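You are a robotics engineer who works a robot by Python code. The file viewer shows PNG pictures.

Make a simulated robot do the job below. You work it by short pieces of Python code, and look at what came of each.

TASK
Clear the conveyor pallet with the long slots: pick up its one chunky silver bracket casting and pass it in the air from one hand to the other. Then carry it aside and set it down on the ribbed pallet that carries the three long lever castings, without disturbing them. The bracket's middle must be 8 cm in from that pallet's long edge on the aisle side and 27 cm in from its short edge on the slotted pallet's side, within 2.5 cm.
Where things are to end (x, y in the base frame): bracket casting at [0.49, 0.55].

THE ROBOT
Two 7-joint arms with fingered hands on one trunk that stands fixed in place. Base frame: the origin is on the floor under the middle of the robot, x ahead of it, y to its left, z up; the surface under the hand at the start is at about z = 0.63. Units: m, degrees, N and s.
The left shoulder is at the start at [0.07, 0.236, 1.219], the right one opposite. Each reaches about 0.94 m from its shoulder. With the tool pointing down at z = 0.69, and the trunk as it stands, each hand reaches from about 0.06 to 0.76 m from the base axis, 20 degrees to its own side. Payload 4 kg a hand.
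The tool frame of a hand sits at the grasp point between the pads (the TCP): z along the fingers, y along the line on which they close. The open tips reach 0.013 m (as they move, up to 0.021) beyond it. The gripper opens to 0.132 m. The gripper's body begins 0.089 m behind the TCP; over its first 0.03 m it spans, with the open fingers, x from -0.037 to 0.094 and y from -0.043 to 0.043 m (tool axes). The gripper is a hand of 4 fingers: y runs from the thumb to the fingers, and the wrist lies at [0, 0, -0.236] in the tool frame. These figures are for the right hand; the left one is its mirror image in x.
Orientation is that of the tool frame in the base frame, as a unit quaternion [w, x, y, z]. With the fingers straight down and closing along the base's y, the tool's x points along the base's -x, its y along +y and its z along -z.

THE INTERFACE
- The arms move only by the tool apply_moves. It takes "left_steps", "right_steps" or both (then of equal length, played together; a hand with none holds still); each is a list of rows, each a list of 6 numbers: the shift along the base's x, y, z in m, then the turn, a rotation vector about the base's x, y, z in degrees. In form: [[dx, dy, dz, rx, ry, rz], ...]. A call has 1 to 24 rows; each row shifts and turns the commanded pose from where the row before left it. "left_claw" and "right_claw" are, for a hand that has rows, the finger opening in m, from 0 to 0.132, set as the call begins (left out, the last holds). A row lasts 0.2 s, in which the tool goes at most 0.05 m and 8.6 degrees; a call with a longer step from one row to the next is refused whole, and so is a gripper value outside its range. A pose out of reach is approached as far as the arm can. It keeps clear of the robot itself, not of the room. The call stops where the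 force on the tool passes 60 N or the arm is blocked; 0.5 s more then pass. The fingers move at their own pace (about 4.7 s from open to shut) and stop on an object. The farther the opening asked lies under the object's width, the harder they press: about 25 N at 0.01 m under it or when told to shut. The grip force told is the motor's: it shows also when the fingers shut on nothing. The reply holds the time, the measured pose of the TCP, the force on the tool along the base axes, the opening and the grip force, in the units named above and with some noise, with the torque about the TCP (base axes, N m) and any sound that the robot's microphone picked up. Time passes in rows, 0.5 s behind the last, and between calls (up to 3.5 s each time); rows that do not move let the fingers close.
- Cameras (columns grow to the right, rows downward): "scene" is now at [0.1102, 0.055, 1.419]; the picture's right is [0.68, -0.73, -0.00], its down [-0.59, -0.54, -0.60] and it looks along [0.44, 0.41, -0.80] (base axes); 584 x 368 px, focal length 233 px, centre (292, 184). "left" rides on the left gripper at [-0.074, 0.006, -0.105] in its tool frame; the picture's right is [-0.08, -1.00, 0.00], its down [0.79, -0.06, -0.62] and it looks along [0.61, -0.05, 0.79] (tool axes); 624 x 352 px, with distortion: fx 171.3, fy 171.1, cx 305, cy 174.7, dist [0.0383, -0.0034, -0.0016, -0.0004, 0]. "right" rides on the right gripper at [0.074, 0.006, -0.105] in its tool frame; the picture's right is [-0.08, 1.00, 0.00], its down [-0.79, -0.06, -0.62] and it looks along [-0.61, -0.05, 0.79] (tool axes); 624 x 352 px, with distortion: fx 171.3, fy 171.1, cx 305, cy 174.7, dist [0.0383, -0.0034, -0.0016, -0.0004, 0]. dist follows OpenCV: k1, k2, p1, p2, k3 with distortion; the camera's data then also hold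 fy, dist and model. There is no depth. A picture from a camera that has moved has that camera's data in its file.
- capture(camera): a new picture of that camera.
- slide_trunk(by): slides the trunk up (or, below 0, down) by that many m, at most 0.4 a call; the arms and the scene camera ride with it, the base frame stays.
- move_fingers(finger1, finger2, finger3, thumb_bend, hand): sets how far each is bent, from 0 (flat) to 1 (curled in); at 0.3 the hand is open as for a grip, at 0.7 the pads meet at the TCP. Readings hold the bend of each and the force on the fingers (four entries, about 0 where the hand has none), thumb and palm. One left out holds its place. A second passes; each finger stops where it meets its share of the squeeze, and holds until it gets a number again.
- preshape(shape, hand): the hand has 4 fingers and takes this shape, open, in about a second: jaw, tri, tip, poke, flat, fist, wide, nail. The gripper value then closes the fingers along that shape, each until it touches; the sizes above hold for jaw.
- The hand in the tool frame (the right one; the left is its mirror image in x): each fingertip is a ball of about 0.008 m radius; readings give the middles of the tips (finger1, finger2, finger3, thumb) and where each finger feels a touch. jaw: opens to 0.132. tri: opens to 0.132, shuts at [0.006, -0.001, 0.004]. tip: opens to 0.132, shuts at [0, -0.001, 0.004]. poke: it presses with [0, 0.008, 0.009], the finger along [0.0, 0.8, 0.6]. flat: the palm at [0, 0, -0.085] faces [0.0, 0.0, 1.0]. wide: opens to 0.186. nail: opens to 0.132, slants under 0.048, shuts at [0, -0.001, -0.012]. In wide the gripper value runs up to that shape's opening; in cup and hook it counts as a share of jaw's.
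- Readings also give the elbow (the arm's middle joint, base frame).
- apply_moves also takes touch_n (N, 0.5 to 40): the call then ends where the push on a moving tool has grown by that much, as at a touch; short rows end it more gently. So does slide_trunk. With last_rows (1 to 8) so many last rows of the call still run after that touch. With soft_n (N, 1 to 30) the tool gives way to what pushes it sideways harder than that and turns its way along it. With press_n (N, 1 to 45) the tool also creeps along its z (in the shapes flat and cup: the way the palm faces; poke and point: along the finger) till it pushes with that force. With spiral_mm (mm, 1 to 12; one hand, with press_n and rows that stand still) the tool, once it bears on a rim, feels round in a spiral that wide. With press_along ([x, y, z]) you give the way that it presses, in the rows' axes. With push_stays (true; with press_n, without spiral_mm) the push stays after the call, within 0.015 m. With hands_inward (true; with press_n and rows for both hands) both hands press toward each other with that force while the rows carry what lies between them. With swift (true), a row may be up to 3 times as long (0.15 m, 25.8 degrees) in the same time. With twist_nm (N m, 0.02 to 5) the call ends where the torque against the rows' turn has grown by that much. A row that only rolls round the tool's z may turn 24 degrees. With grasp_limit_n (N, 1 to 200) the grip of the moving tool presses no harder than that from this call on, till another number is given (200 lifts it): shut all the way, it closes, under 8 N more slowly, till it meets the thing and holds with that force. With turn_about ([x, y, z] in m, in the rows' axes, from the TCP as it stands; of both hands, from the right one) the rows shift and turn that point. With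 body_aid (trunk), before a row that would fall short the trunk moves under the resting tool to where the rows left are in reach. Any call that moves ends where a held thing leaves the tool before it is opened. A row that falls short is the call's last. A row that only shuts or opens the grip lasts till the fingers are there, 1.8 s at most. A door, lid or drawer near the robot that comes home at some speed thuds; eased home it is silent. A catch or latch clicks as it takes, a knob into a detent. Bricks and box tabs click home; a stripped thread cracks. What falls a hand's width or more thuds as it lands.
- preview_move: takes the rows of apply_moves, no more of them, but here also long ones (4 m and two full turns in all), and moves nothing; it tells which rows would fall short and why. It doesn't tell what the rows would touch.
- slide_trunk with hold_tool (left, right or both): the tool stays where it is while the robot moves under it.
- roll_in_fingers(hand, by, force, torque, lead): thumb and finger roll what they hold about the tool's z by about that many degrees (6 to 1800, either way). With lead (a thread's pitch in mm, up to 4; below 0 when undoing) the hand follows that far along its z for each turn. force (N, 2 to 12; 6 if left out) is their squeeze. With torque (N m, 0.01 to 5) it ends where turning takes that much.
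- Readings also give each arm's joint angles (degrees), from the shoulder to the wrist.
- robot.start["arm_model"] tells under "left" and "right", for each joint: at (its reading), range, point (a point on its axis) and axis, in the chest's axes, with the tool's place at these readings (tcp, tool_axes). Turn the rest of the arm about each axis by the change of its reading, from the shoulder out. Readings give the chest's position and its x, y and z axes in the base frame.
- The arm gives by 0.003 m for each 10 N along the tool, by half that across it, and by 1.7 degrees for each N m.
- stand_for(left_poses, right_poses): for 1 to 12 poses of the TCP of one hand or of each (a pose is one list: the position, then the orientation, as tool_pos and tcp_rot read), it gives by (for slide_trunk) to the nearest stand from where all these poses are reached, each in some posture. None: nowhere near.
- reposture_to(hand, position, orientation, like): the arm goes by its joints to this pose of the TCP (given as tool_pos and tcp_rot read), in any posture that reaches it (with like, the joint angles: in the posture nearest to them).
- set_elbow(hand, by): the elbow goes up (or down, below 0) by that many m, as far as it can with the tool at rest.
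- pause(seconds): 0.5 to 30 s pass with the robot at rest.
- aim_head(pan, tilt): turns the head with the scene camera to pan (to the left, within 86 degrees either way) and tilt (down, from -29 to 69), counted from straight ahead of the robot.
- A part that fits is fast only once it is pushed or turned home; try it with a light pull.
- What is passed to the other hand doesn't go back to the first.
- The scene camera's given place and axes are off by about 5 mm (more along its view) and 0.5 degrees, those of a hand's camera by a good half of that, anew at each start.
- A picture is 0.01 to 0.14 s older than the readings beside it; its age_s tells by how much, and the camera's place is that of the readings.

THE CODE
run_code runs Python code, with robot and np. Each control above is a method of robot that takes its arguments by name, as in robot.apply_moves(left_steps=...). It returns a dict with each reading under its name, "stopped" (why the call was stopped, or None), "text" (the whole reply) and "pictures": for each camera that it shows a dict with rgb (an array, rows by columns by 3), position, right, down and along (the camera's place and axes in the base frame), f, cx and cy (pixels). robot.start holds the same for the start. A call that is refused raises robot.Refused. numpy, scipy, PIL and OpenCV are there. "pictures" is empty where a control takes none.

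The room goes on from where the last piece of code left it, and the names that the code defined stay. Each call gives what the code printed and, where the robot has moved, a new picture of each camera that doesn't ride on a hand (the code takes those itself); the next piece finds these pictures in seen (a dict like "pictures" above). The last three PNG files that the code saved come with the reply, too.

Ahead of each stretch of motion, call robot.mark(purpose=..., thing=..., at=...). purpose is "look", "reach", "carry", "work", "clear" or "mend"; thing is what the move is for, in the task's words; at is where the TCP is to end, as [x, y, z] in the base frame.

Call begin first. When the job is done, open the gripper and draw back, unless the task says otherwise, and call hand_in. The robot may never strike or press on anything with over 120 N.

Request:
begin()

```text
The code runs in /workdir/runs/start0.
time: 0.0
left_tool_pos: [0.3421, 0.385, 0.9885]
left_tcp_rot: [-0.001, 0.0, 1.0, 0.001]
left_contact_force: [-0.9, -0.2, 0.8]
left_moment: [0.0, 0.0, -0.01]
left_gripper_width: 0.1319
left_finger_force: 0.1
left_shape: jaw
left_bend: [0.3, 0.3, 0.3, 0.3]
left_finger forces: [0.0, 0.0, 0.0, 0.0, 0.0, 0.0]
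left_fingertips: [[-0.023, 0.0736, 0.0053], [-0.0002, 0.0736, 0.0052], [0.0226, 0.0735, 0.0048], [0.0005, -0.076, 0.0037]]
left_joint angles: [-5.1, 113.9, 10.0, 137.5, -74.7, 18.8, -126.7]
left_elbow: [0.1126, 0.5514, 1.3636]
right_tool_pos: [0.5528, 0.0882, 1.0724]
right_tcp_rot: [0.0, -0.001, 1.0, -0.001]
right_contact_force: [-0.9, -0.3, 0.5]
right_moment: [-0.03, 0.01, -0.02]
right_gripper_width: 0.132
right_finger_force: 0.0
right_shape: jaw
right_bend: [0.3, 0.3, 0.3, 0.3]
right_finger forces: [0.1, 0.1, 0.1, 0.0, 0.1, 0.0]
right_fingertips: [[0.0219, 0.0743, 0.005], [0.0008, 0.0736, 0.0057], [-0.0235, 0.0751, 0.0056], [0.0, -0.0755, 0.0044]]
right_joint angles: [126.6, -11.4, -119.2, 67.4, -70.1, 46.7, 77.7]
right_elbow: [0.3482, -0.142, 1.4077]
trunk travel left (down, up): [-0.698, 0.242]
chest position: [0.0037, 0.0029, 1.2188]
chest axes: [[1.0, -0.0002, -0.0029], [0.0002, 1.0, -0.0021], [0.0029, 0.0021, 1.0]]
head pan, tilt: [42.8, 52.8]
at 0 s; pictures: scene
```

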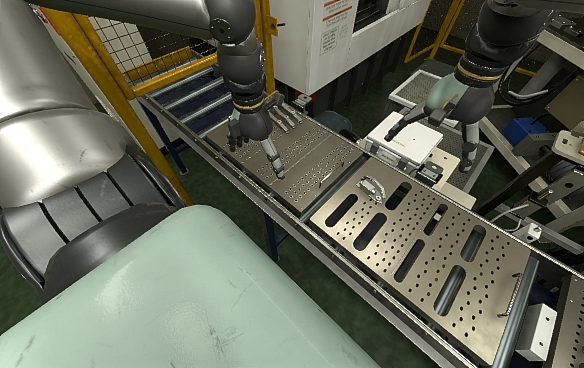

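```python
from PIL import Image
import cv2, json
print(robot.start.keys())
print(robot.start['arm_model'])
P={}
def save(p,name,s=2,box=None):
    im=Image.fromarray(p['rgb'])
    if box: im=im.crop(box)
    im=im.resize((int(im.width*s),int(im.height*s)),Image.LANCZOS); im.save(name)
for c in ['scene','left','right']:
    r=robot.capture(camera=c)
    P[c]=r['pictures'][c]
    print({k:v for k,v in P[c].items() if k!='rgb'})
    save(P[c],c+'0.png',2.5)
```

```text
dict_keys(['stopped', 'text', 'time', 'left_tool_pos', 'left_tcp_rot', 'left_contact_force', 'left_moment', 'left_gripper_width', 'left_finger_force', 'left_shape', 'left_bend', 'left_finger forces', 'left_fingertips', 'left_joint angles', 'left_elbow', 'right_tool_pos', 'right_tcp_rot', 'right_contact_force', 'right_moment', 'right_gripper_width', 'right_finger_force', 'right_shape', 'right_bend', 'right_finger forces', 'right_fingertips', 'right_joint angles', 'right_elbow', 'trunk travel left (down, up)', 'chest position', 'chest axes', 'head pan, tilt', 'pictures', 'arm_model'])
{'left': {'at': [-5.1, 113.93, 10.04, 137.54, -74.65, 18.84, -126.67], 'range': [[-66.0, 170.0], [-23.0, 147.0], [-147.0, 147.0], [2.0, 144.0], [-84.0, 84.0], [-115.0, 115.0], [-172.0, 172.0]], 'point': [[0.0664, 0.1597, 0.0008], [0.0664, 0.2329, 0.001], [0.0701, 0.3281, 0.0433], [0.1098, 0.5479, 0.1444], [0.3145, 0.3634, 0.0847], [0.3352, 0.3788, 0.0106], [0.3355, 0.379, -0.0444]], 'axis': [[0.0, -1.0, -0.0021], [0.9963, 0.0002, -0.086], [-0.0349, -0.9132, -0.4061], [0.0963, 0.4014, -0.9108], [-0.7574, -0.5642, -0.3287], [-0.5973, 0.802, -0.0002], [-0.005, -0.0034, 1.0]], 'slides': [False, False, False, False, False, False, False], 'tcp': [0.3364, 0.3796, -0.2258], 'tool_axes': [[-1.0, -0.0001, -0.005], [-0.0001, 1.0, 0.0034], [0.005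, 0.0034, -1.0]]}, 'right': {'at': [126.58, -11.37, -119.17, 67.44, -70.06, 46.7, 77.74], 'range': [[-66.0, 170.0], [-23.0, 147.0], [-147.0, 147.0], [2.0, 144.0], [-84.0, 84.0], [-115.0, 115.0], [-172.0, 172.0]], 'point': [[0.0664, -0.1649, 0.0001], [0.0664, -0.2381, 0.0], [0.1483, -0.2177, 0.0611], [0.3441, -0.1431, 0.1884], [0.4892, 0.095, 0.1472], [0.5453, 0.0831, 0.0936], [0.5456, 0.0833, 0.0386]], 'axis': [[0.0, -1.0, -0.0021], [0.5982, 0.0017, -0.8013], [0.7856, 0.1959, 0.5869], [-0.5994, 0.4764, 0.6432], [0.6665, -0.1479, 0.7307], [0.2123, 0.9772, 0.0042], [0.005, 0.0032, -1.0]], 'slides': [False, False, False, False, False, False, False], 'tcp': [0.5465, 0.0838, -0.1427], 'tool_axes': [[-1.0, 0.0, -0.005], [0.0, 1.0, 0.0032], [0.005, 0.0032, -1.0]]}}
{'position': array([0.1102, 0.055 , 1.419 ]), 'right': array([ 6.794e-01, -7.337e-01, -4.000e-04]), 'down': array([-0.5864, -0.5426, -0.6014]), 'along': array([ 0.441 ,  0.4089, -0.799 ]), 'f': 232.6, 'cx': 292.0, 'cy': 184.0, 'age_s': 0.024}
{'position': array([0.4159, 0.39  , 1.0954]), 'right': array([ 7.80e-02, -9.97e-01,  1.00e-04]), 'down': array([-0.7837, -0.0613,  0.6181]), 'along': array([-0.6162, -0.0483, -0.786 ]), 'f': 171.3, 'cx': 305.0, 'cy': 174.7, 'fy': 171.1, 'dist': array([ 0.0383, -0.0034, -0.0016, -0.0004,  0.    ]), 'model': 'radial', 'age_s': 0.048}
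{'position': array([0.4789, 0.0932, 1.1764]), 'right': array([ 0.076 ,  0.9971, -0.0016]), 'down': array([ 0.7845, -0.0588,  0.6173]), 'along': array([ 0.6154, -0.0482, -0.7867]), 'f': 171.3, 'cx': 305.0, 'cy': 174.7, 'fy': 171.1, 'dist': array([ 0.0383, -0.0034, -0.0016, -0.0004,  0.    ]), 'model': 'radial', 'age_s': 0.036}
at 0 s; pictures: scene0.png, left0.png, right0.png
```

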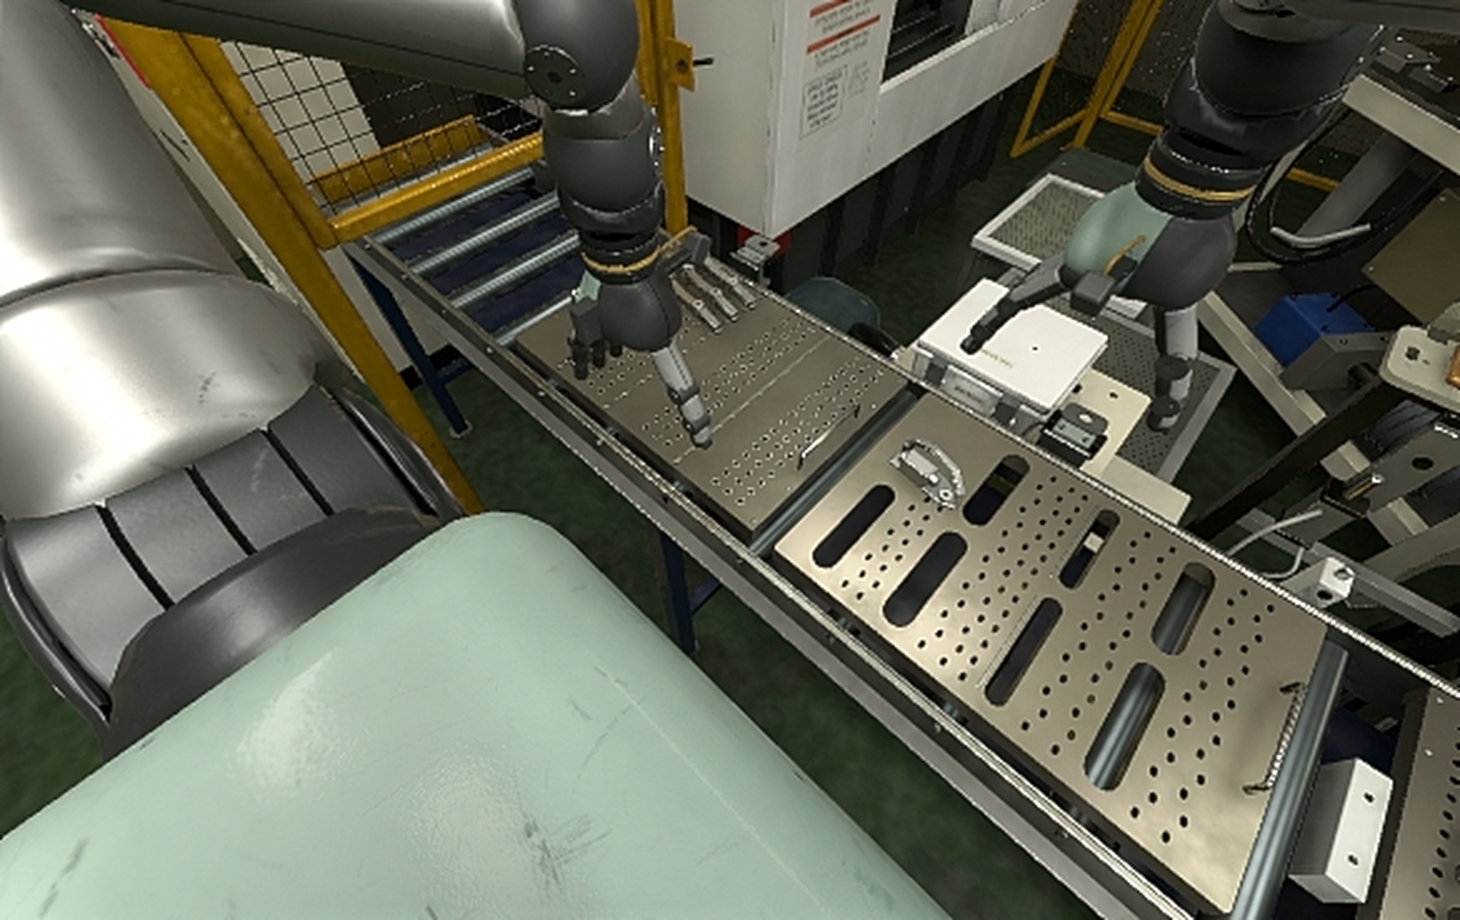

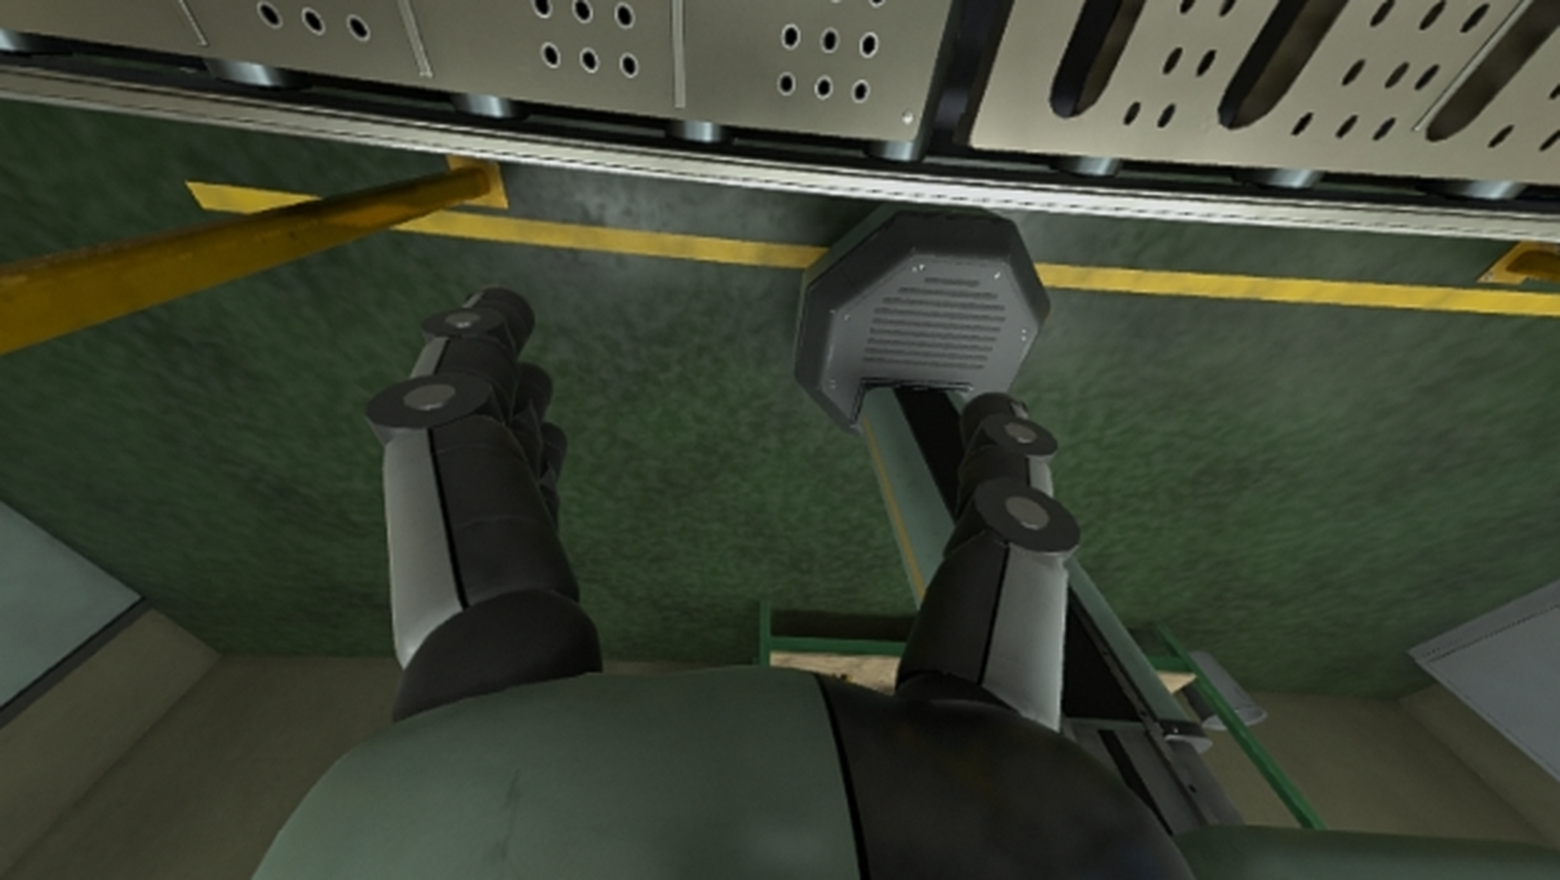

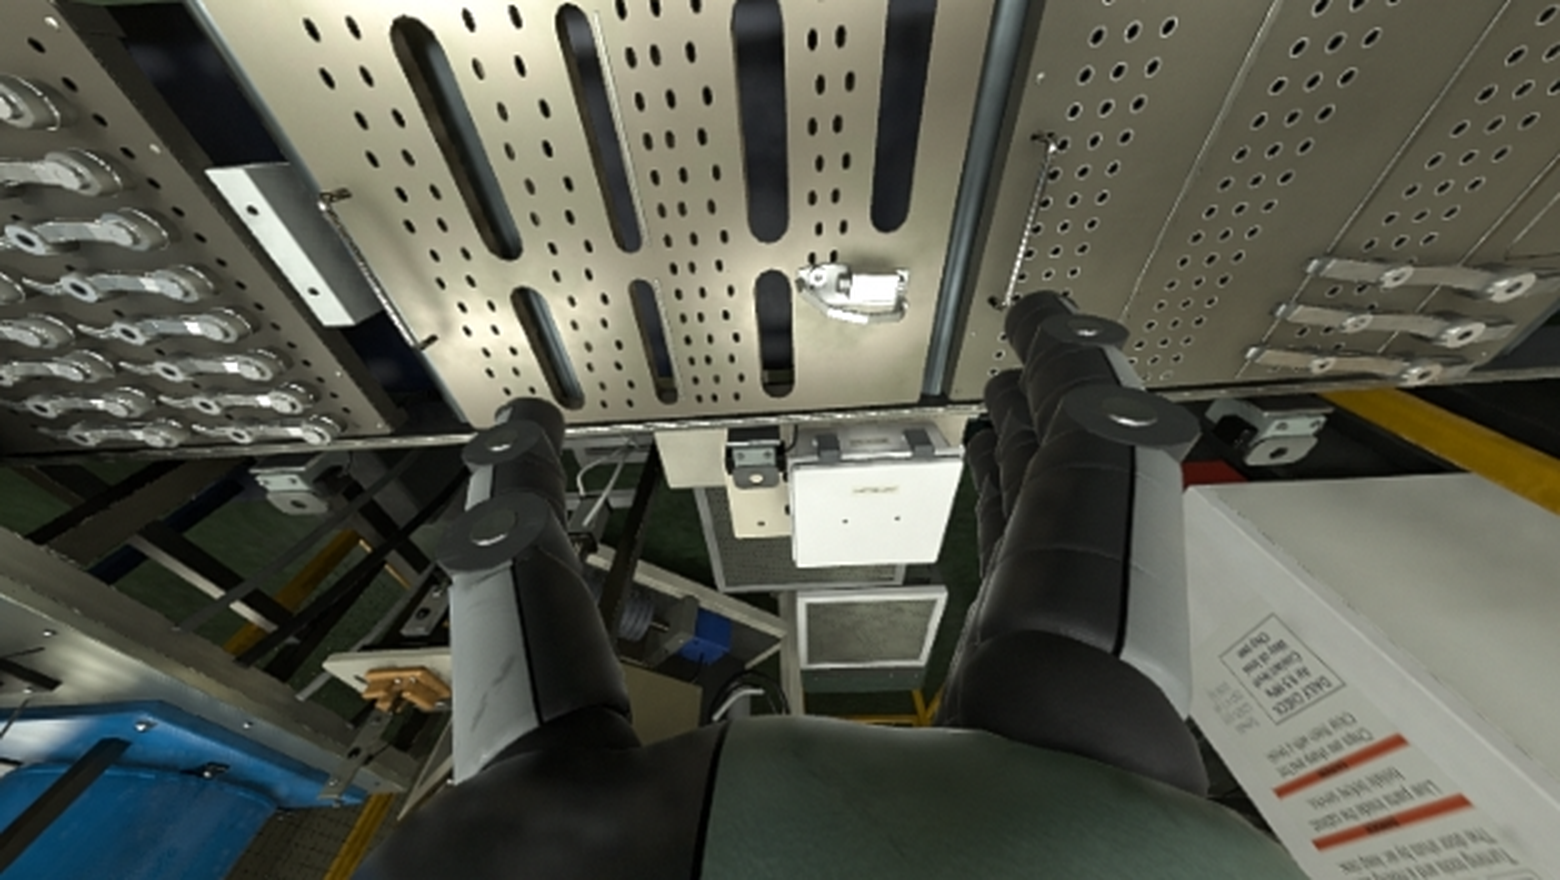

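```python
def ray(p,u,v):
    if 'dist' in p:
        K=np.array([[p['f'],0,p['cx']],[0,p['fy'],p['cy']],[0,0,1.]])
        x,y=cv2.undistortPoints(np.array([[[u,v]]],float),K,np.array(p['dist']))[0,0]
    else: x,y=(u-p['cx'])/p['f'],(v-p['cy'])/p['f']
    d=p['right']*x+p['down']*y+p['along']; return np.array(p['position']),d/np.linalg.norm(d)
def onz(p,u,v,z):
    o,d=ray(p,u,v); return o+d*(z-o[2])/d[2]
def tri(obs):
    A=np.zeros((3,3));b=np.zeros(3);R=[]
    for p,u,v in obs:
        o,d=ray(p,u,v);M=np.eye(3)-np.outer(d,d);A+=M;b+=M@o;R.append((M,o))
    x=np.linalg.solve(A,b); return x,[np.linalg.norm(M@(x-o)) for M,o in R]
def proj(p,X):
    X=np.atleast_2d(X)-p['position']
    c=np.stack([X@p['right'],X@p['down'],X@p['along']],1)
    if 'dist' in p:
        K=np.array([[p['f'],0,p['cx']],[0,p['fy'],p['cy']],[0,0,1.]])
        return cv2.projectPoints(c,np.zeros(3),np.zeros(3),K,np.array(p['dist']))[0][:,0]
    return np.stack([p['cx']+p['f']*c[:,0]/c[:,2],p['cy']+p['f']*c[:,1]/c[:,2]],1)
def ortho(p,z,x0,x1,y0,y1,res=0.0005,grid=0.05,name=None):
    xs=np.arange(x1,x0,-res);ys=np.arange(y1,y0,-res)
    X,Y=np.meshgrid(xs,ys,indexing='ij')
    uv=proj(p,np.stack([X.ravel(),Y.ravel(),np.full(X.size,z)],1)).reshape(X.shape+(2,)).astype(np.float32)
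    im=cv2.remap(p['rgb'],uv[...,0]-0.5,uv[...,1]-0.5,cv2.INTER_CUBIC)
    if grid:
        for x in np.arange(np.ceil(x0/grid)*grid,x1,grid):
            r=int(round((x1-x)/res)); cv2.line(im,(0,r),(im.shape[1],r),(0,255,255),1); cv2.putText(im,'%.2f'%x,(2,r-2),0,0.4,(255,0,0),1)
        for y in np.arange(np.ceil(y0/grid)*grid,y1,grid):
            c=int(round((y1-y)/res)); cv2.line(im,(c,0),(c,im.shape[0]),(0,255,255),1); cv2.putText(im,'%.2f'%y,(c+2,12),0,0.4,(255,0,0),1)
    if name: Image.fromarray(im).save(name)
    return im
def avg(c,n=6):
    ps=[robot.capture(camera=c)['pictures'][c] for i in range(n)]
    p=dict(ps[-1]); p['rgb']=np.mean([q['rgb'].astype(float) for q in ps],0).round().astype(np.uint8)
    for k in ['position','right','down','along']: p[k]=np.mean([q[k] for q in ps],0)
    return p
for c in P: P[c]=avg(c)
save(P['scene'],'a.png',12,(340,160,410,215))
save(P['right'],'b.png',12,(305,90,380,140))
np.set_printoptions(precision=4,suppress=True)
S,L,Rr=P['scene'],P['left'],P['right']
print('slot ends',tri([(S,886/2.5,487/2.5),(Rr,888/2.5,232/2.5)]))
print(tri([(S,958/2.5,534/2.5),(Rr,768/2.5,242/2.5)]))
print(tri([(S,1153/2.5,664/2.5),(Rr,511/2.5,260/2.5)]))
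print(tri([(S,775/2.5,549/2.5),(L,970/2.5,146/2.5)]))
print(tri([(S,753/2.5,524/2.5),(L,908/2.5,118/2.5)]))
```

```text
slot ends (array([0.5813, 0.1993, 0.7642]), [np.float64(0.003535254253454339), np.float64(0.0035352542534542617)])
(array([0.5785, 0.0917, 0.7714]), [np.float64(0.0019121217952559847), np.float64(0.0019121217952560077)])
(array([ 0.5814, -0.1474,  0.7641]), [np.float64(0.0021601388439362146), np.float64(0.002160138843936166)])
(array([0.4026, 0.2547, 0.7651]), [np.float64(0.004433545643236431), np.float64(0.004433545643236457)])
(array([0.4125, 0.2986, 0.765 ]), [np.float64(0.0029719202157944885), np.float64(0.0029719202157945015)])
at 0 s; pictures: a.png, b.png
```

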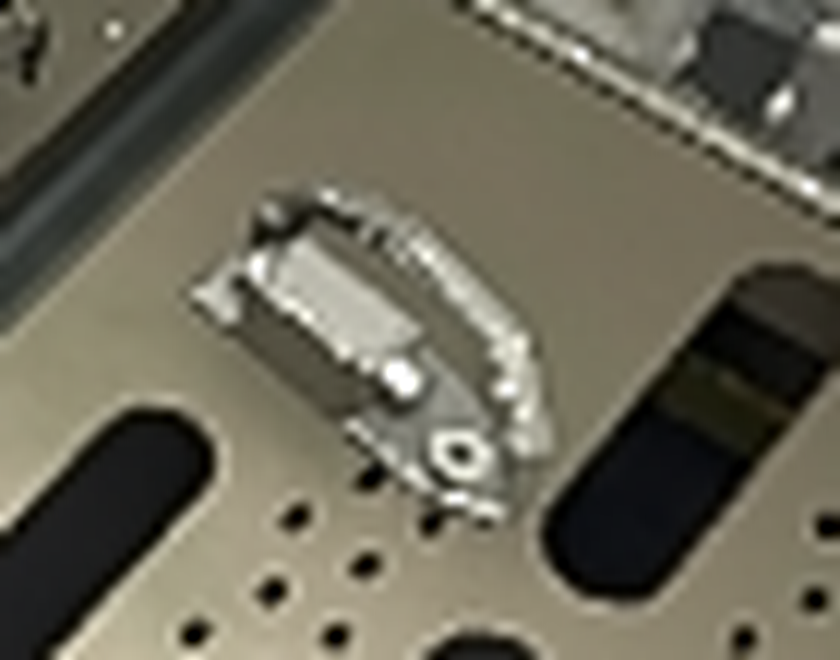

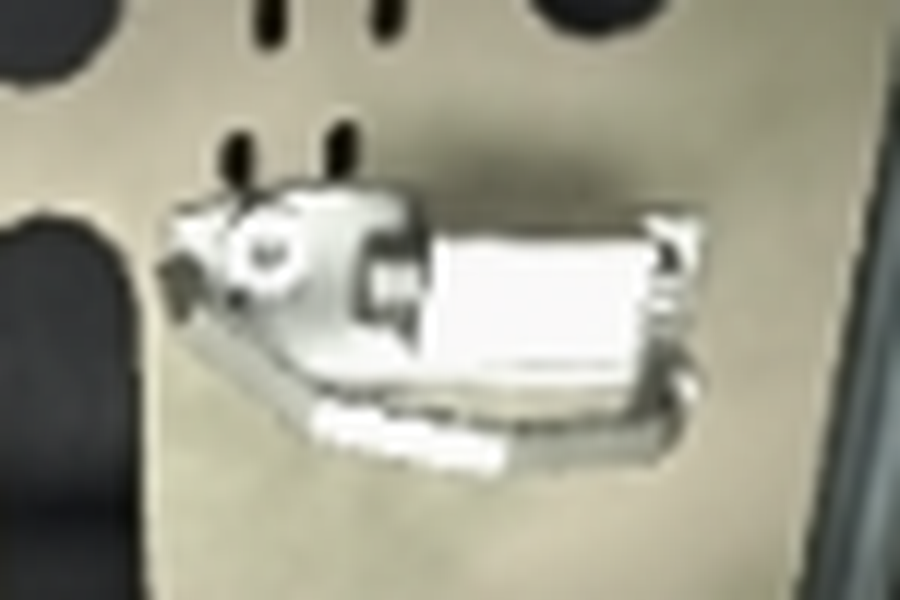

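```python
z0=0.766
ortho(S,z0,0.3,0.85,-0.35,0.95,res=0.001,name='a.png')
ortho(Rr,z0,0.3,0.85,-0.35,0.95,res=0.001,name='b.png')
ortho(L,z0,0.3,0.6,-0.1,0.95,res=0.001,name='c.png')
sc=lambda u,v:(S,340+u/12,160+v/12)
rc=lambda u,v:(Rr,305+u/12,90+v/12)
print('boss',tri([sc(458,453),rc(266,253)]))
print('block near-left',tri([sc(270,282),rc(645,240)]))
print('block far-left',tri([sc(305,235),rc(635,380)]))
print('block far-right',tri([sc(425,330),rc(420,375)]))
print('block near-right',tri([sc(375,370),rc(435,238)]))
print('small boss',tri([sc(402,376),rc(395,288)]))
print('tip near-right',tri([sc(498,512),rc(172,218)]))
print('tip near-left',tri([sc(200,295),rc(695,222)]))
print('hole',tri([sc(370,477),rc(341,150)]),tri([sc(432,520),rc(238,158)]),tri([sc(296,517),rc(387,12)]))
```

```text
boss (array([0.6071, 0.1332, 0.7886]), [np.float64(0.00111927447721456), np.float64(0.0011192744772145619)])
block near-left (array([0.6028, 0.1963, 0.812 ]), [np.float64(0.0014840200153701552), np.float64(0.0014840200153702022)])
block far-left (array([0.6315, 0.2003, 0.8023]), [np.float64(0.0015379830008919824), np.float64(0.0015379830008920002)])
block far-right (array([0.6281, 0.1601, 0.7996]), [np.float64(0.00039558067610092045), np.float64(0.00039558067610096545)])
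block near-right (array([0.601 , 0.1609, 0.807 ]), [np.float64(0.001221961771942469), np.float64(0.001221961771942471)])
small boss (array([0.6129, 0.1562, 0.7963]), [np.float64(0.0013391519869474598), np.float64(0.0013391519869474316)])
tip near-right (array([0.6006, 0.1161, 0.7849]), [np.float64(0.0010096724315585555), np.float64(0.0010096724315585344)])
tip near-left (array([0.6118, 0.2153, 0.779 ]), [np.float64(0.0023853420493561285), np.float64(0.0023853420493559897)])
hole (array([0.594 , 0.1483, 0.7755]), [np.float64(0.0012617754390887464), np.float64(0.0012617754390887137)]) (array([0.5941, 0.1291, 0.7746]), [np.float64(0.0009160229611725409), np.float64(0.0009160229611726153)]) (array([0.5726, 0.1568, 0.7705]), [np.float64(0.0015108603813637597), np.float64(0.0015108603813637597)])
at 0 s; pictures: a.png, b.png, c.png
```

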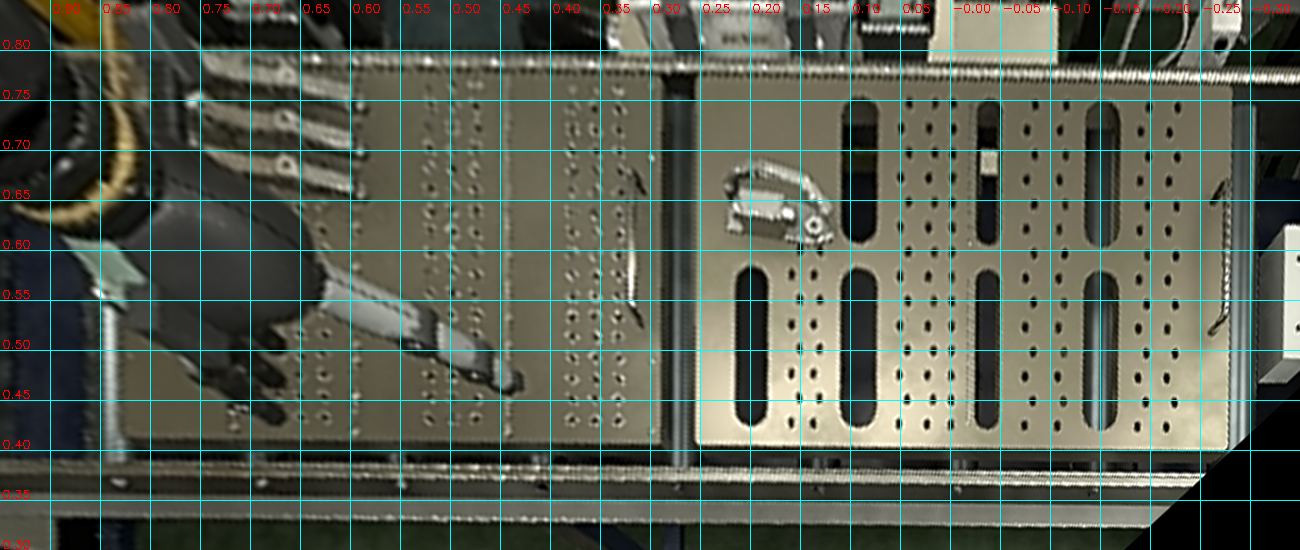

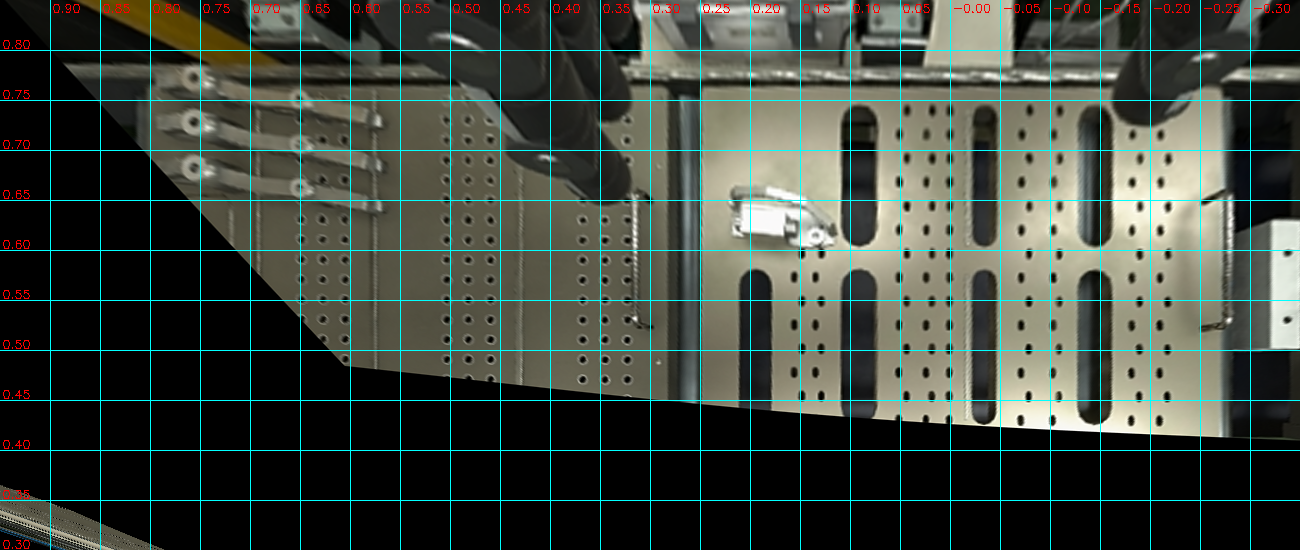

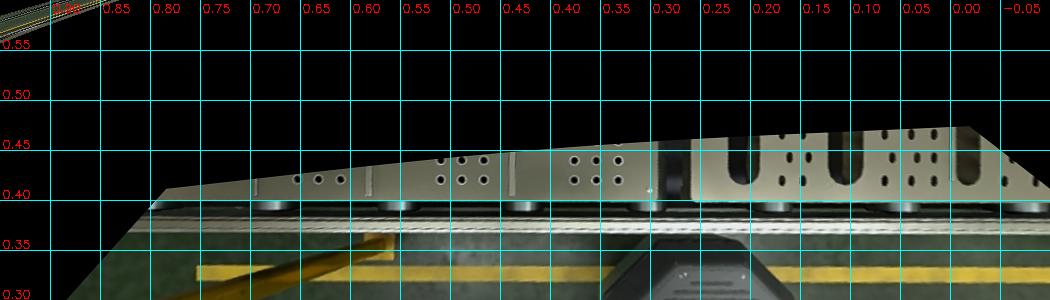

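```python
from scipy import ndimage as ndi
from scipy.optimize import least_squares
from scipy.spatial.transform import Rotation as Rot
def holes(p,z,x0=0.41,x1=0.76,y0=-0.25,y1=0.68,res=0.001,th=0.07):
    im=ortho(p,z,x0,x1,y0,y1,res=res,grid=0).astype(float).mean(2)
    g=(ndi.gaussian_filter(im,5)-ndi.gaussian_filter(im,2))/(ndi.gaussian_filter(im,8)+5)
    m=(g==ndi.maximum_filter(g,13))&(g>th)
    out=[]
    gs=ndi.gaussian_filter(im,2.5)
    for r,c in zip(*np.nonzero(m)):
        if r<5 or c<5 or r>im.shape[0]-6 or c>im.shape[1]-6: continue
        H=np.array([[gs[r+2,c]+gs[r-2,c]-2*gs[r,c],(gs[r+2,c+2]+gs[r-2,c-2]-gs[r+2,c-2]-gs[r-2,c+2])/4],[0,gs[r,c+2]+gs[r,c-2]-2*gs[r,c]]]);H[1,0]=H[0,1]
        e=np.linalg.eigvalsh(H)
        if e[0]<0.35*e[1]: continue
        w=np.clip(g[r-4:r+5,c-4:c+5]-g[r,c]*0.5,0,None); dr,dc=ndi.center_of_mass(w)
        out.append([x1-(r+dr-4)*res,y1-(c+dc-4)*res,z])
    out=np.array(out); return out,proj(p,out)
HS={c:holes(P[c],0.757) for c in P}
print({c:len(HS[c][0]) for c in HS})
def adj(p,v):
    q=dict(p);A=np.stack([p['right'],p['down'],p['along']],1)
    B=A@Rot.from_rotvec(v[3:6]).as_matrix()
    q['position']=p['position']+A@v[:3];q['right'],q['down'],q['along']=B.T;return q
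def onzs(p,uv,z): return np.array([onz(p,u,v,z) for u,v in uv])
names=['scene','left','right']
sig=np.array([[.005,.005,.008,.0087,.0087,.0087],[.003,.003,.004,.005,.005,.005],[.003,.003,.004,.005,.005,.005]])
# seed matches by hand from maps at z0
seed=[('scene',(0.430,0.378),'left',(0.420,0.375)),('scene',(0.430,0.332),'left',(0.420,0.332)),('scene',(0.430,0.520),'left',(0.420,0.509)),
('scene',(0.425,0.154),'left',(0.418,0.165)),('scene',(0.425,0.050),'left',(0.418,0.063)),('scene',(0.425,0.050),'right',(0.431,0.049)),
('scene',(0.423,-0.187),'right',(0.430,-0.183)),('scene',(0.575,0.158),'right',(0.573,0.156)),('scene',(0.743,-0.227),'right',(0.740,-0.215)),('scene',(0.746,0.041),'right',(0.739,0.043))]
M=[(a,proj(P[a],[*pa,z0])[0],b,proj(P[b],[*pb,z0])[0]) for a,pa,b,pb in seed]
def cams(x): return {n:adj(P[n],x[1+6*i:7+6*i]) for i,n in enumerate(names)}
def resid(x,M):
    C=cams(x);r=[(onz(C[a],*ua,x[0])-onz(C[b],*ub,x[0]))[:2]/0.001 for a,ua,b,ub in M]
    return np.concatenate([np.ravel(r),x[1:]/sig.ravel()])
x=np.r_[0.76,np.zeros(18)]
s=least_squares(resid,x,args=(M,),x_scale=0.005);x=s.x;print(x[0],s.fun)
for it in range(3):
    C=cams(x);W={c:onzs(C[c],HS[c][1],x[0]) for c in C};M=[]
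    for a,b in [('scene','left'),('scene','right'),('left','right')]:
        D=np.linalg.norm(W[a][:,None]-W[b][None],axis=2)
        for i in range(len(D)):
            j=D[i].argmin()
            if D[i,j]<(0.005 if it<2 else 0.003): M.append((a,HS[a][1][i],b,HS[b][1][j]))
    s=least_squares(resid,x,args=(M,),x_scale=0.005);x=s.x
    print(len(M),x[0],np.std(s.fun[:-18]),s.fun[-18:],np.sqrt(np.linalg.inv(s.jac.T@s.jac)[0,0]))
CAL={n:x[1+6*i:7+6*i] for i,n in enumerate(names)};zp=x[0];C=cams(x)
ortho(C['scene'],zp,0.3,0.85,-0.35,0.95,res=0.001,name='a.png')
ortho(C['right'],zp,0.3,0.85,-0.35,0.95,res=0.001,name='b.png')
ortho(C['left'],zp,0.3,0.6,-0.35,0.95,res=0.001,name='c.png')
```

```text
{'scene': 259, 'left': 37, 'right': 231}
0.7478797230215866 [ 0.4829  0.636   0.859   0.165  -0.6718  0.1894 -0.5942 -1.8581  0.2444
  1.0568 -1.2842  0.131   0.9344  1.1556  0.145  -0.7642  0.0028 -1.1625
 -0.1439  0.5538  0.4646  0.564   0.5197 -1.4145 -0.6283 -0.5117 -0.4904
 -0.3435 -1.5789  0.6185 -0.2196 -0.7527 -0.3362 -1.0205 -0.4579 -0.4202
 -0.5926  0.2594]
213 0.767007255218632 0.8886232909986952 [ 0.1778 -0.2387  2.8151 -1.3298  0.1502 -0.7112  1.7516  0.194  -1.5215
  0.5705  0.5663  0.0937  1.1691 -1.2629 -0.884   0.1779 -0.3699 -0.0918] 0.0048527512462458
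216 0.7699650773542757 0.9533256101879675 [ 0.3133 -0.3819  3.1933 -1.3068  0.1006 -0.684   2.0796  0.3481 -1.5772
  0.5381  0.529   0.1093  1.4503 -1.3984 -0.914   0.3587 -0.272   0.0085] 0.004837467618509229
204 0.760718176543823 0.7209504847961586 [ 0.1229 -0.0225  2.0804 -1.4526 -0.0728 -0.5714  0.8785  0.0582 -1.3404
  0.6377  0.4168  0.0327  0.4779 -0.9827 -0.6714  0.5635 -0.1966  0.0277] 0.004888788635418914
at 0 s; pictures: a.png, b.png, c.png
```

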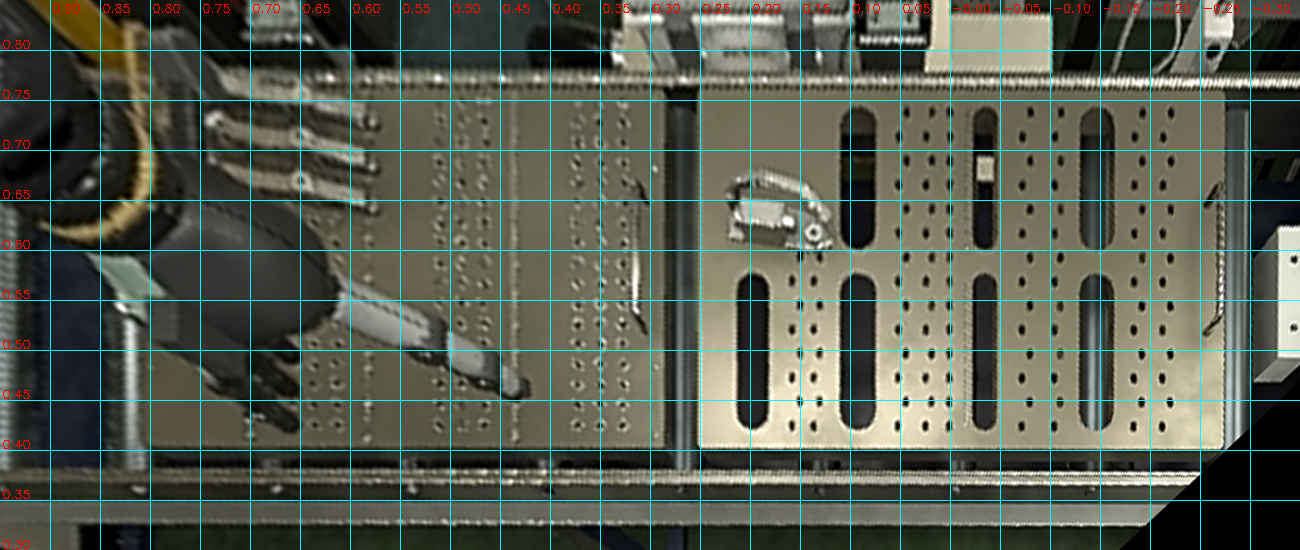

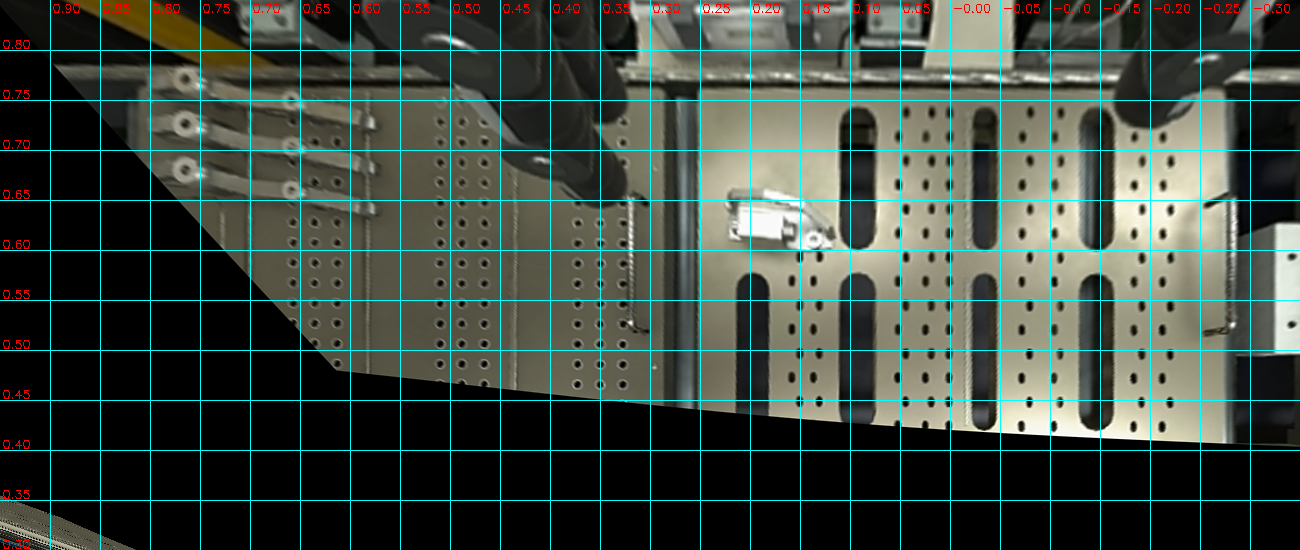

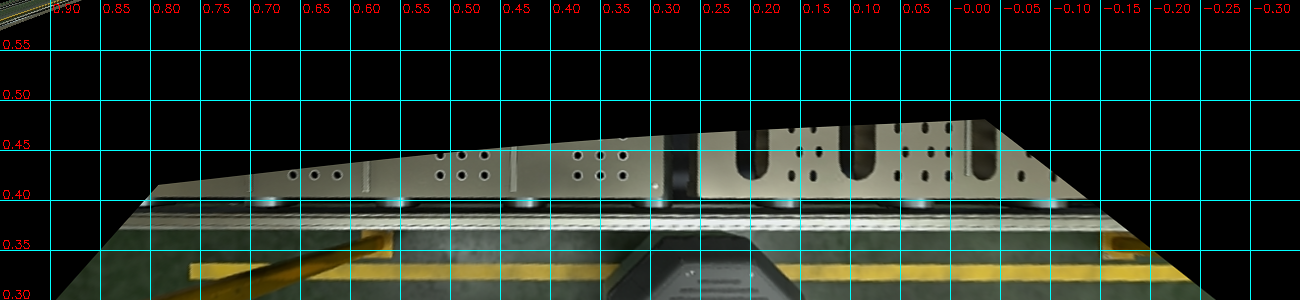

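```python
def resid(x,M):
    C=cams(x);r=[(proj(C[a],onz(C[b],*ub,x[0]))[0]-ua)/0.3 for a,ua,b,ub in M]
    return np.concatenate([np.ravel(r),x[1:]/sig.ravel()])
s=least_squares(resid,x,args=(M,),x_scale=0.005);x=s.x
print(len(M),x[0],np.std(s.fun[:-18]),s.fun[-18:],np.sqrt(np.linalg.inv(s.jac.T@s.jac)[0,0]))
CAL={n:x[1+6*i:7+6*i] for i,n in enumerate(names)};zp=x[0];C=cams(x)
sc=lambda u,v:(C['scene'],340+u/12,160+v/12)
rc=lambda u,v:(C['right'],305+u/12,90+v/12)
for n,a,b in [('boss',(458,453),(266,253)),('blk NL',(270,278),(645,240)),('blk FL',(305,235),(635,368)),('blk FR',(425,330),(420,360)),('blk NR',(385,372),(435,238)),('small',(402,376),(395,288)),('tip NR',(498,512),(172,218)),('tip NL',(200,295),(695,222)),('hole',(370,477),(341,150)),('wall end R',(535,450),(190,322)),('wall k1',(515,340),(318,415)),('wall k2',(420,245),(505,455)),('wall endL',(325,195),(670,440))]:
    X,e=tri([sc(*a),rc(*b)]);print(n,X,round(X[2]-zp,4),np.round(e,4))
print(onz(C['left'],917/2.5,141/2.5,zp))
a=ortho(C['scene'],zp,0.57,0.70,0.09,0.25,res=0.0002,grid=0.02)
b=ortho(C['right'],zp+0.025,0.57,0.70,0.09,0.25,res=0.0002,grid=0.02)
Image.fromarray(np.hstack([a,b])).save('a.png')
save(P['scene'],'b.png',6,(200,60,370,230))
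save(P['scene'],'c.png',6,(370,0,560,190))
```

```text
204 0.7501460496140072 0.9124189301135772 [-0.1941  0.4759  0.9959 -1.3963 -0.002  -0.5476 -0.4508 -0.0043 -0.8536
  2.3344  0.3722 -0.0992 -0.5834 -0.2061 -0.1622  0.4178 -0.1828  0.2049] 0.004923043602028411
boss [0.6133 0.1332 0.7644] 0.0143 [0.0006 0.0006]
blk NL [0.6081 0.1988 0.7907] 0.0406 [0. 0.]
blk FL [0.6356 0.2023 0.7812] 0.031 [0.0002 0.0002]
blk FR [0.6311 0.1605 0.7798] 0.0296 [0.0006 0.0006]
blk NR [0.6057 0.1604 0.7867] 0.0366 [0.0011 0.0011]
small [0.6198 0.1573 0.7712] 0.021 [0.0003 0.0003]
tip NR [0.606  0.1153 0.7619] 0.0117 [0.0008 0.0008]
tip NL [0.6176 0.2183 0.7548] 0.0046 [0.0001 0.0001]
hole [0.5988 0.1487 0.7525] 0.0023 [0.0003 0.0003]
wall end R [0.623  0.1176 0.7716] 0.0215 [0.0005 0.0005]
wall k1 [0.6362 0.1394 0.7903] 0.0402 [0.0009 0.0009]
wall k2 [0.647  0.1756 0.7905] 0.0403 [0.0011 0.0011]
wall endL [0.6473 0.2066 0.7877] 0.0376 [0.0024 0.0024]
[0.4049 0.2877 0.7501]
at 0 s; pictures: a.png, b.png, c.png
```

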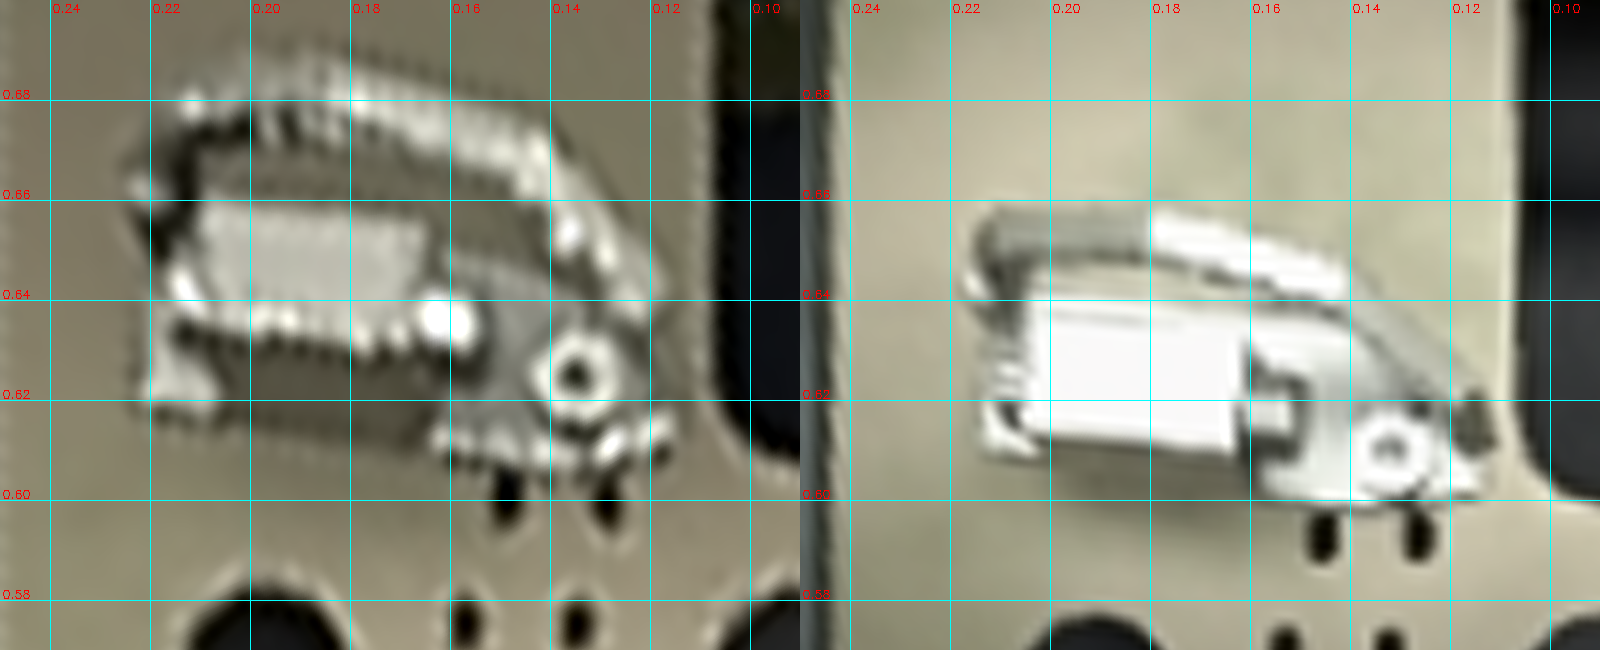

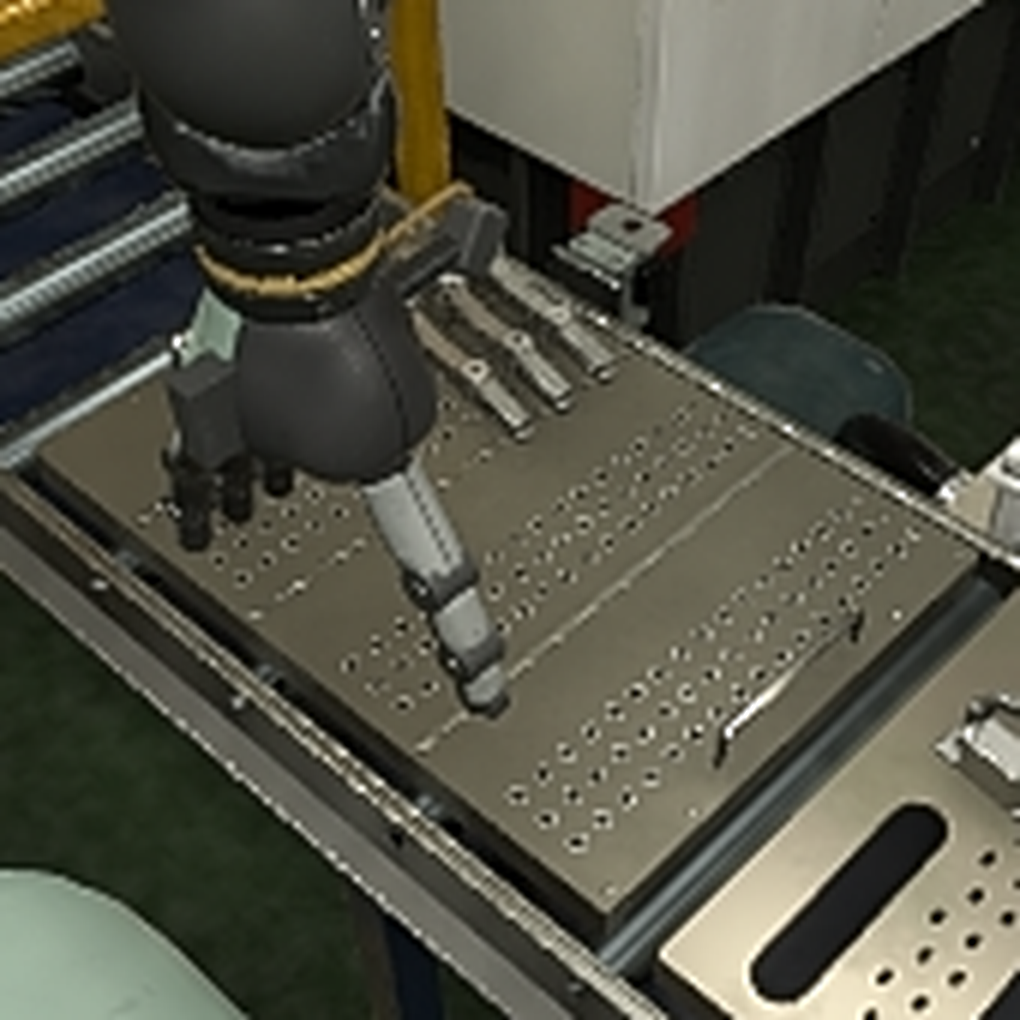

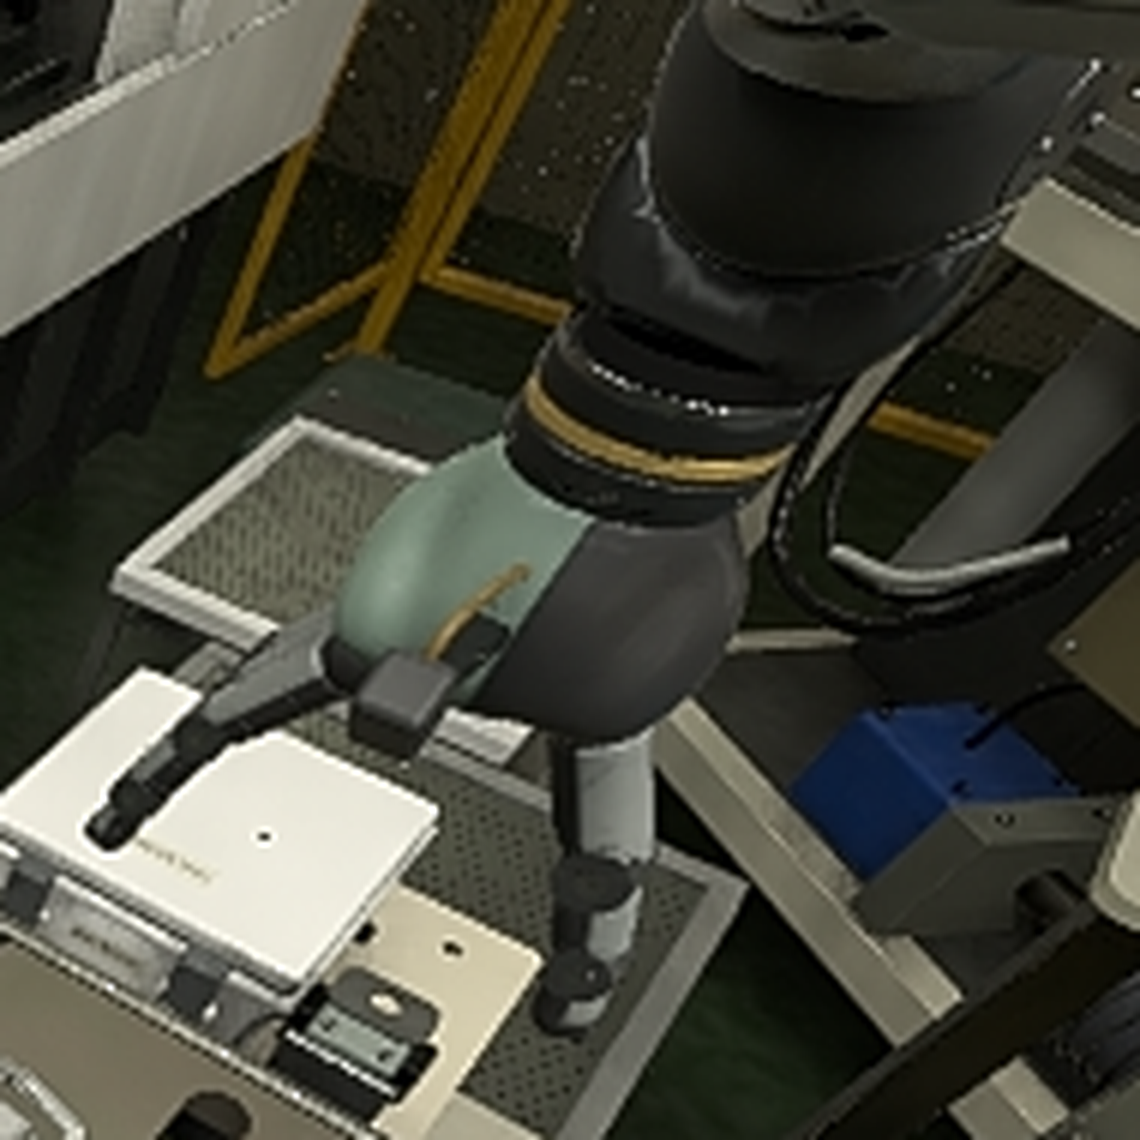

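```python
from scipy.spatial.transform import Slerp
R0=Rot.from_matrix(np.array([[0,-1,0],[-1,0,0],[0,0,-1.]]).T)
def ori(tilt,yaw): return Rot.from_euler('z',yaw,degrees=True)*Rot.from_euler('x',tilt,degrees=True)*R0
def q2r(q): return Rot.from_quat([q[1],q[2],q[3],q[0]])
def r2q(r): q=r.as_quat(); return [q[3],q[0],q[1],q[2]]
def pose(r,h): return np.array(r[h+'_tool_pos']),q2r(r[h+'_tcp_rot'])
def rows_of(ps): return [[*map(float,b[0]-a[0]),*map(float,(b[1]*a[1].inv()).as_rotvec(degrees=True))] for a,b in zip(ps[:-1],ps[1:])]
st=robot.start
pR,pL=pose(st,'right'),pose(st,'left')
A=np.array
gR=(A([0.628,0.165,0.767]),ori(20,-7))
hov=(gR[0]-gR[1].apply([0,0,0.09]),gR[1])
hR=(A([0.52,0.15,0.92]),ori(30,0))
hL=(hR[0]+[0,0.021,0.013],ori(-35,0))
preL=(hL[0]-hL[1].apply([0,0,0.09]),hL[1])
r=robot.preview_move(right_steps=rows_of([pR,hov,gR,hov,hR,hR]),left_steps=rows_of([pL,pL,pL,pL,preL,hL]))
print(r['text']); print({k:v for k,v in r.items() if k not in('text','pictures')})
pl=(A([0.487,0.575,0.777]),ori(-45,0))
print(robot.preview_move(left_steps=rows_of([pL,preL,hL,(pl[0]+[0,0,.1],pl[1]),pl]))['text'])
pl=(A([0.465,0.552,0.777]),ori(-45,90))
print(robot.preview_move(left_steps=rows_of([pL,preL,hL,(pl[0]+[0,0,.1],pl[1]),pl]))['text'])
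```

```text
every row is in reach
left fingertips at the last pose, as now bent (base frame): [[0.445, 0.185, 0.917], [0.445, 0.166, 0.931], [0.445, 0.147, 0.944], [0.595, 0.167, 0.932]]
right fingertips at the last pose, as now bent (base frame): [[0.445, 0.132, 0.905], [0.445, 0.151, 0.917], [0.445, 0.171, 0.928], [0.594, 0.151, 0.917]]
{'stopped': None, 'every row is in reach': '', 'left fingertips at the last pose, as now bent (base frame)': [[0.445, 0.185, 0.917], [0.445, 0.166, 0.931], [0.445, 0.147, 0.944], [0.595, 0.167, 0.932]], 'right fingertips at the last pose, as now bent (base frame)': [[0.445, 0.132, 0.905], [0.445, 0.151, 0.917], [0.445, 0.171, 0.928], [0.594, 0.151, 0.917]]}
left hand would fall short: row 3, 4 (row 3: joint 1 at its end (1 is at the shoulder); short by 0.034 m and 1.0 degrees; another posture of the arm reaches the last pose; with body_aid the robot looks for a place from which the rows are in reach)
left fingertips at the last pose, as now bent (base frame): [[0.412, 0.586, 0.759], [0.412, 0.569, 0.775], [0.412, 0.553, 0.791], [0.562, 0.57, 0.776]]
every row is in reach
left fingertips at the last pose, as now bent (base frame): [[0.451, 0.476, 0.759], [0.468, 0.476, 0.775], [0.484, 0.476, 0.791], [0.467, 0.626, 0.776]]
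at 0 s; pictures: scene
```

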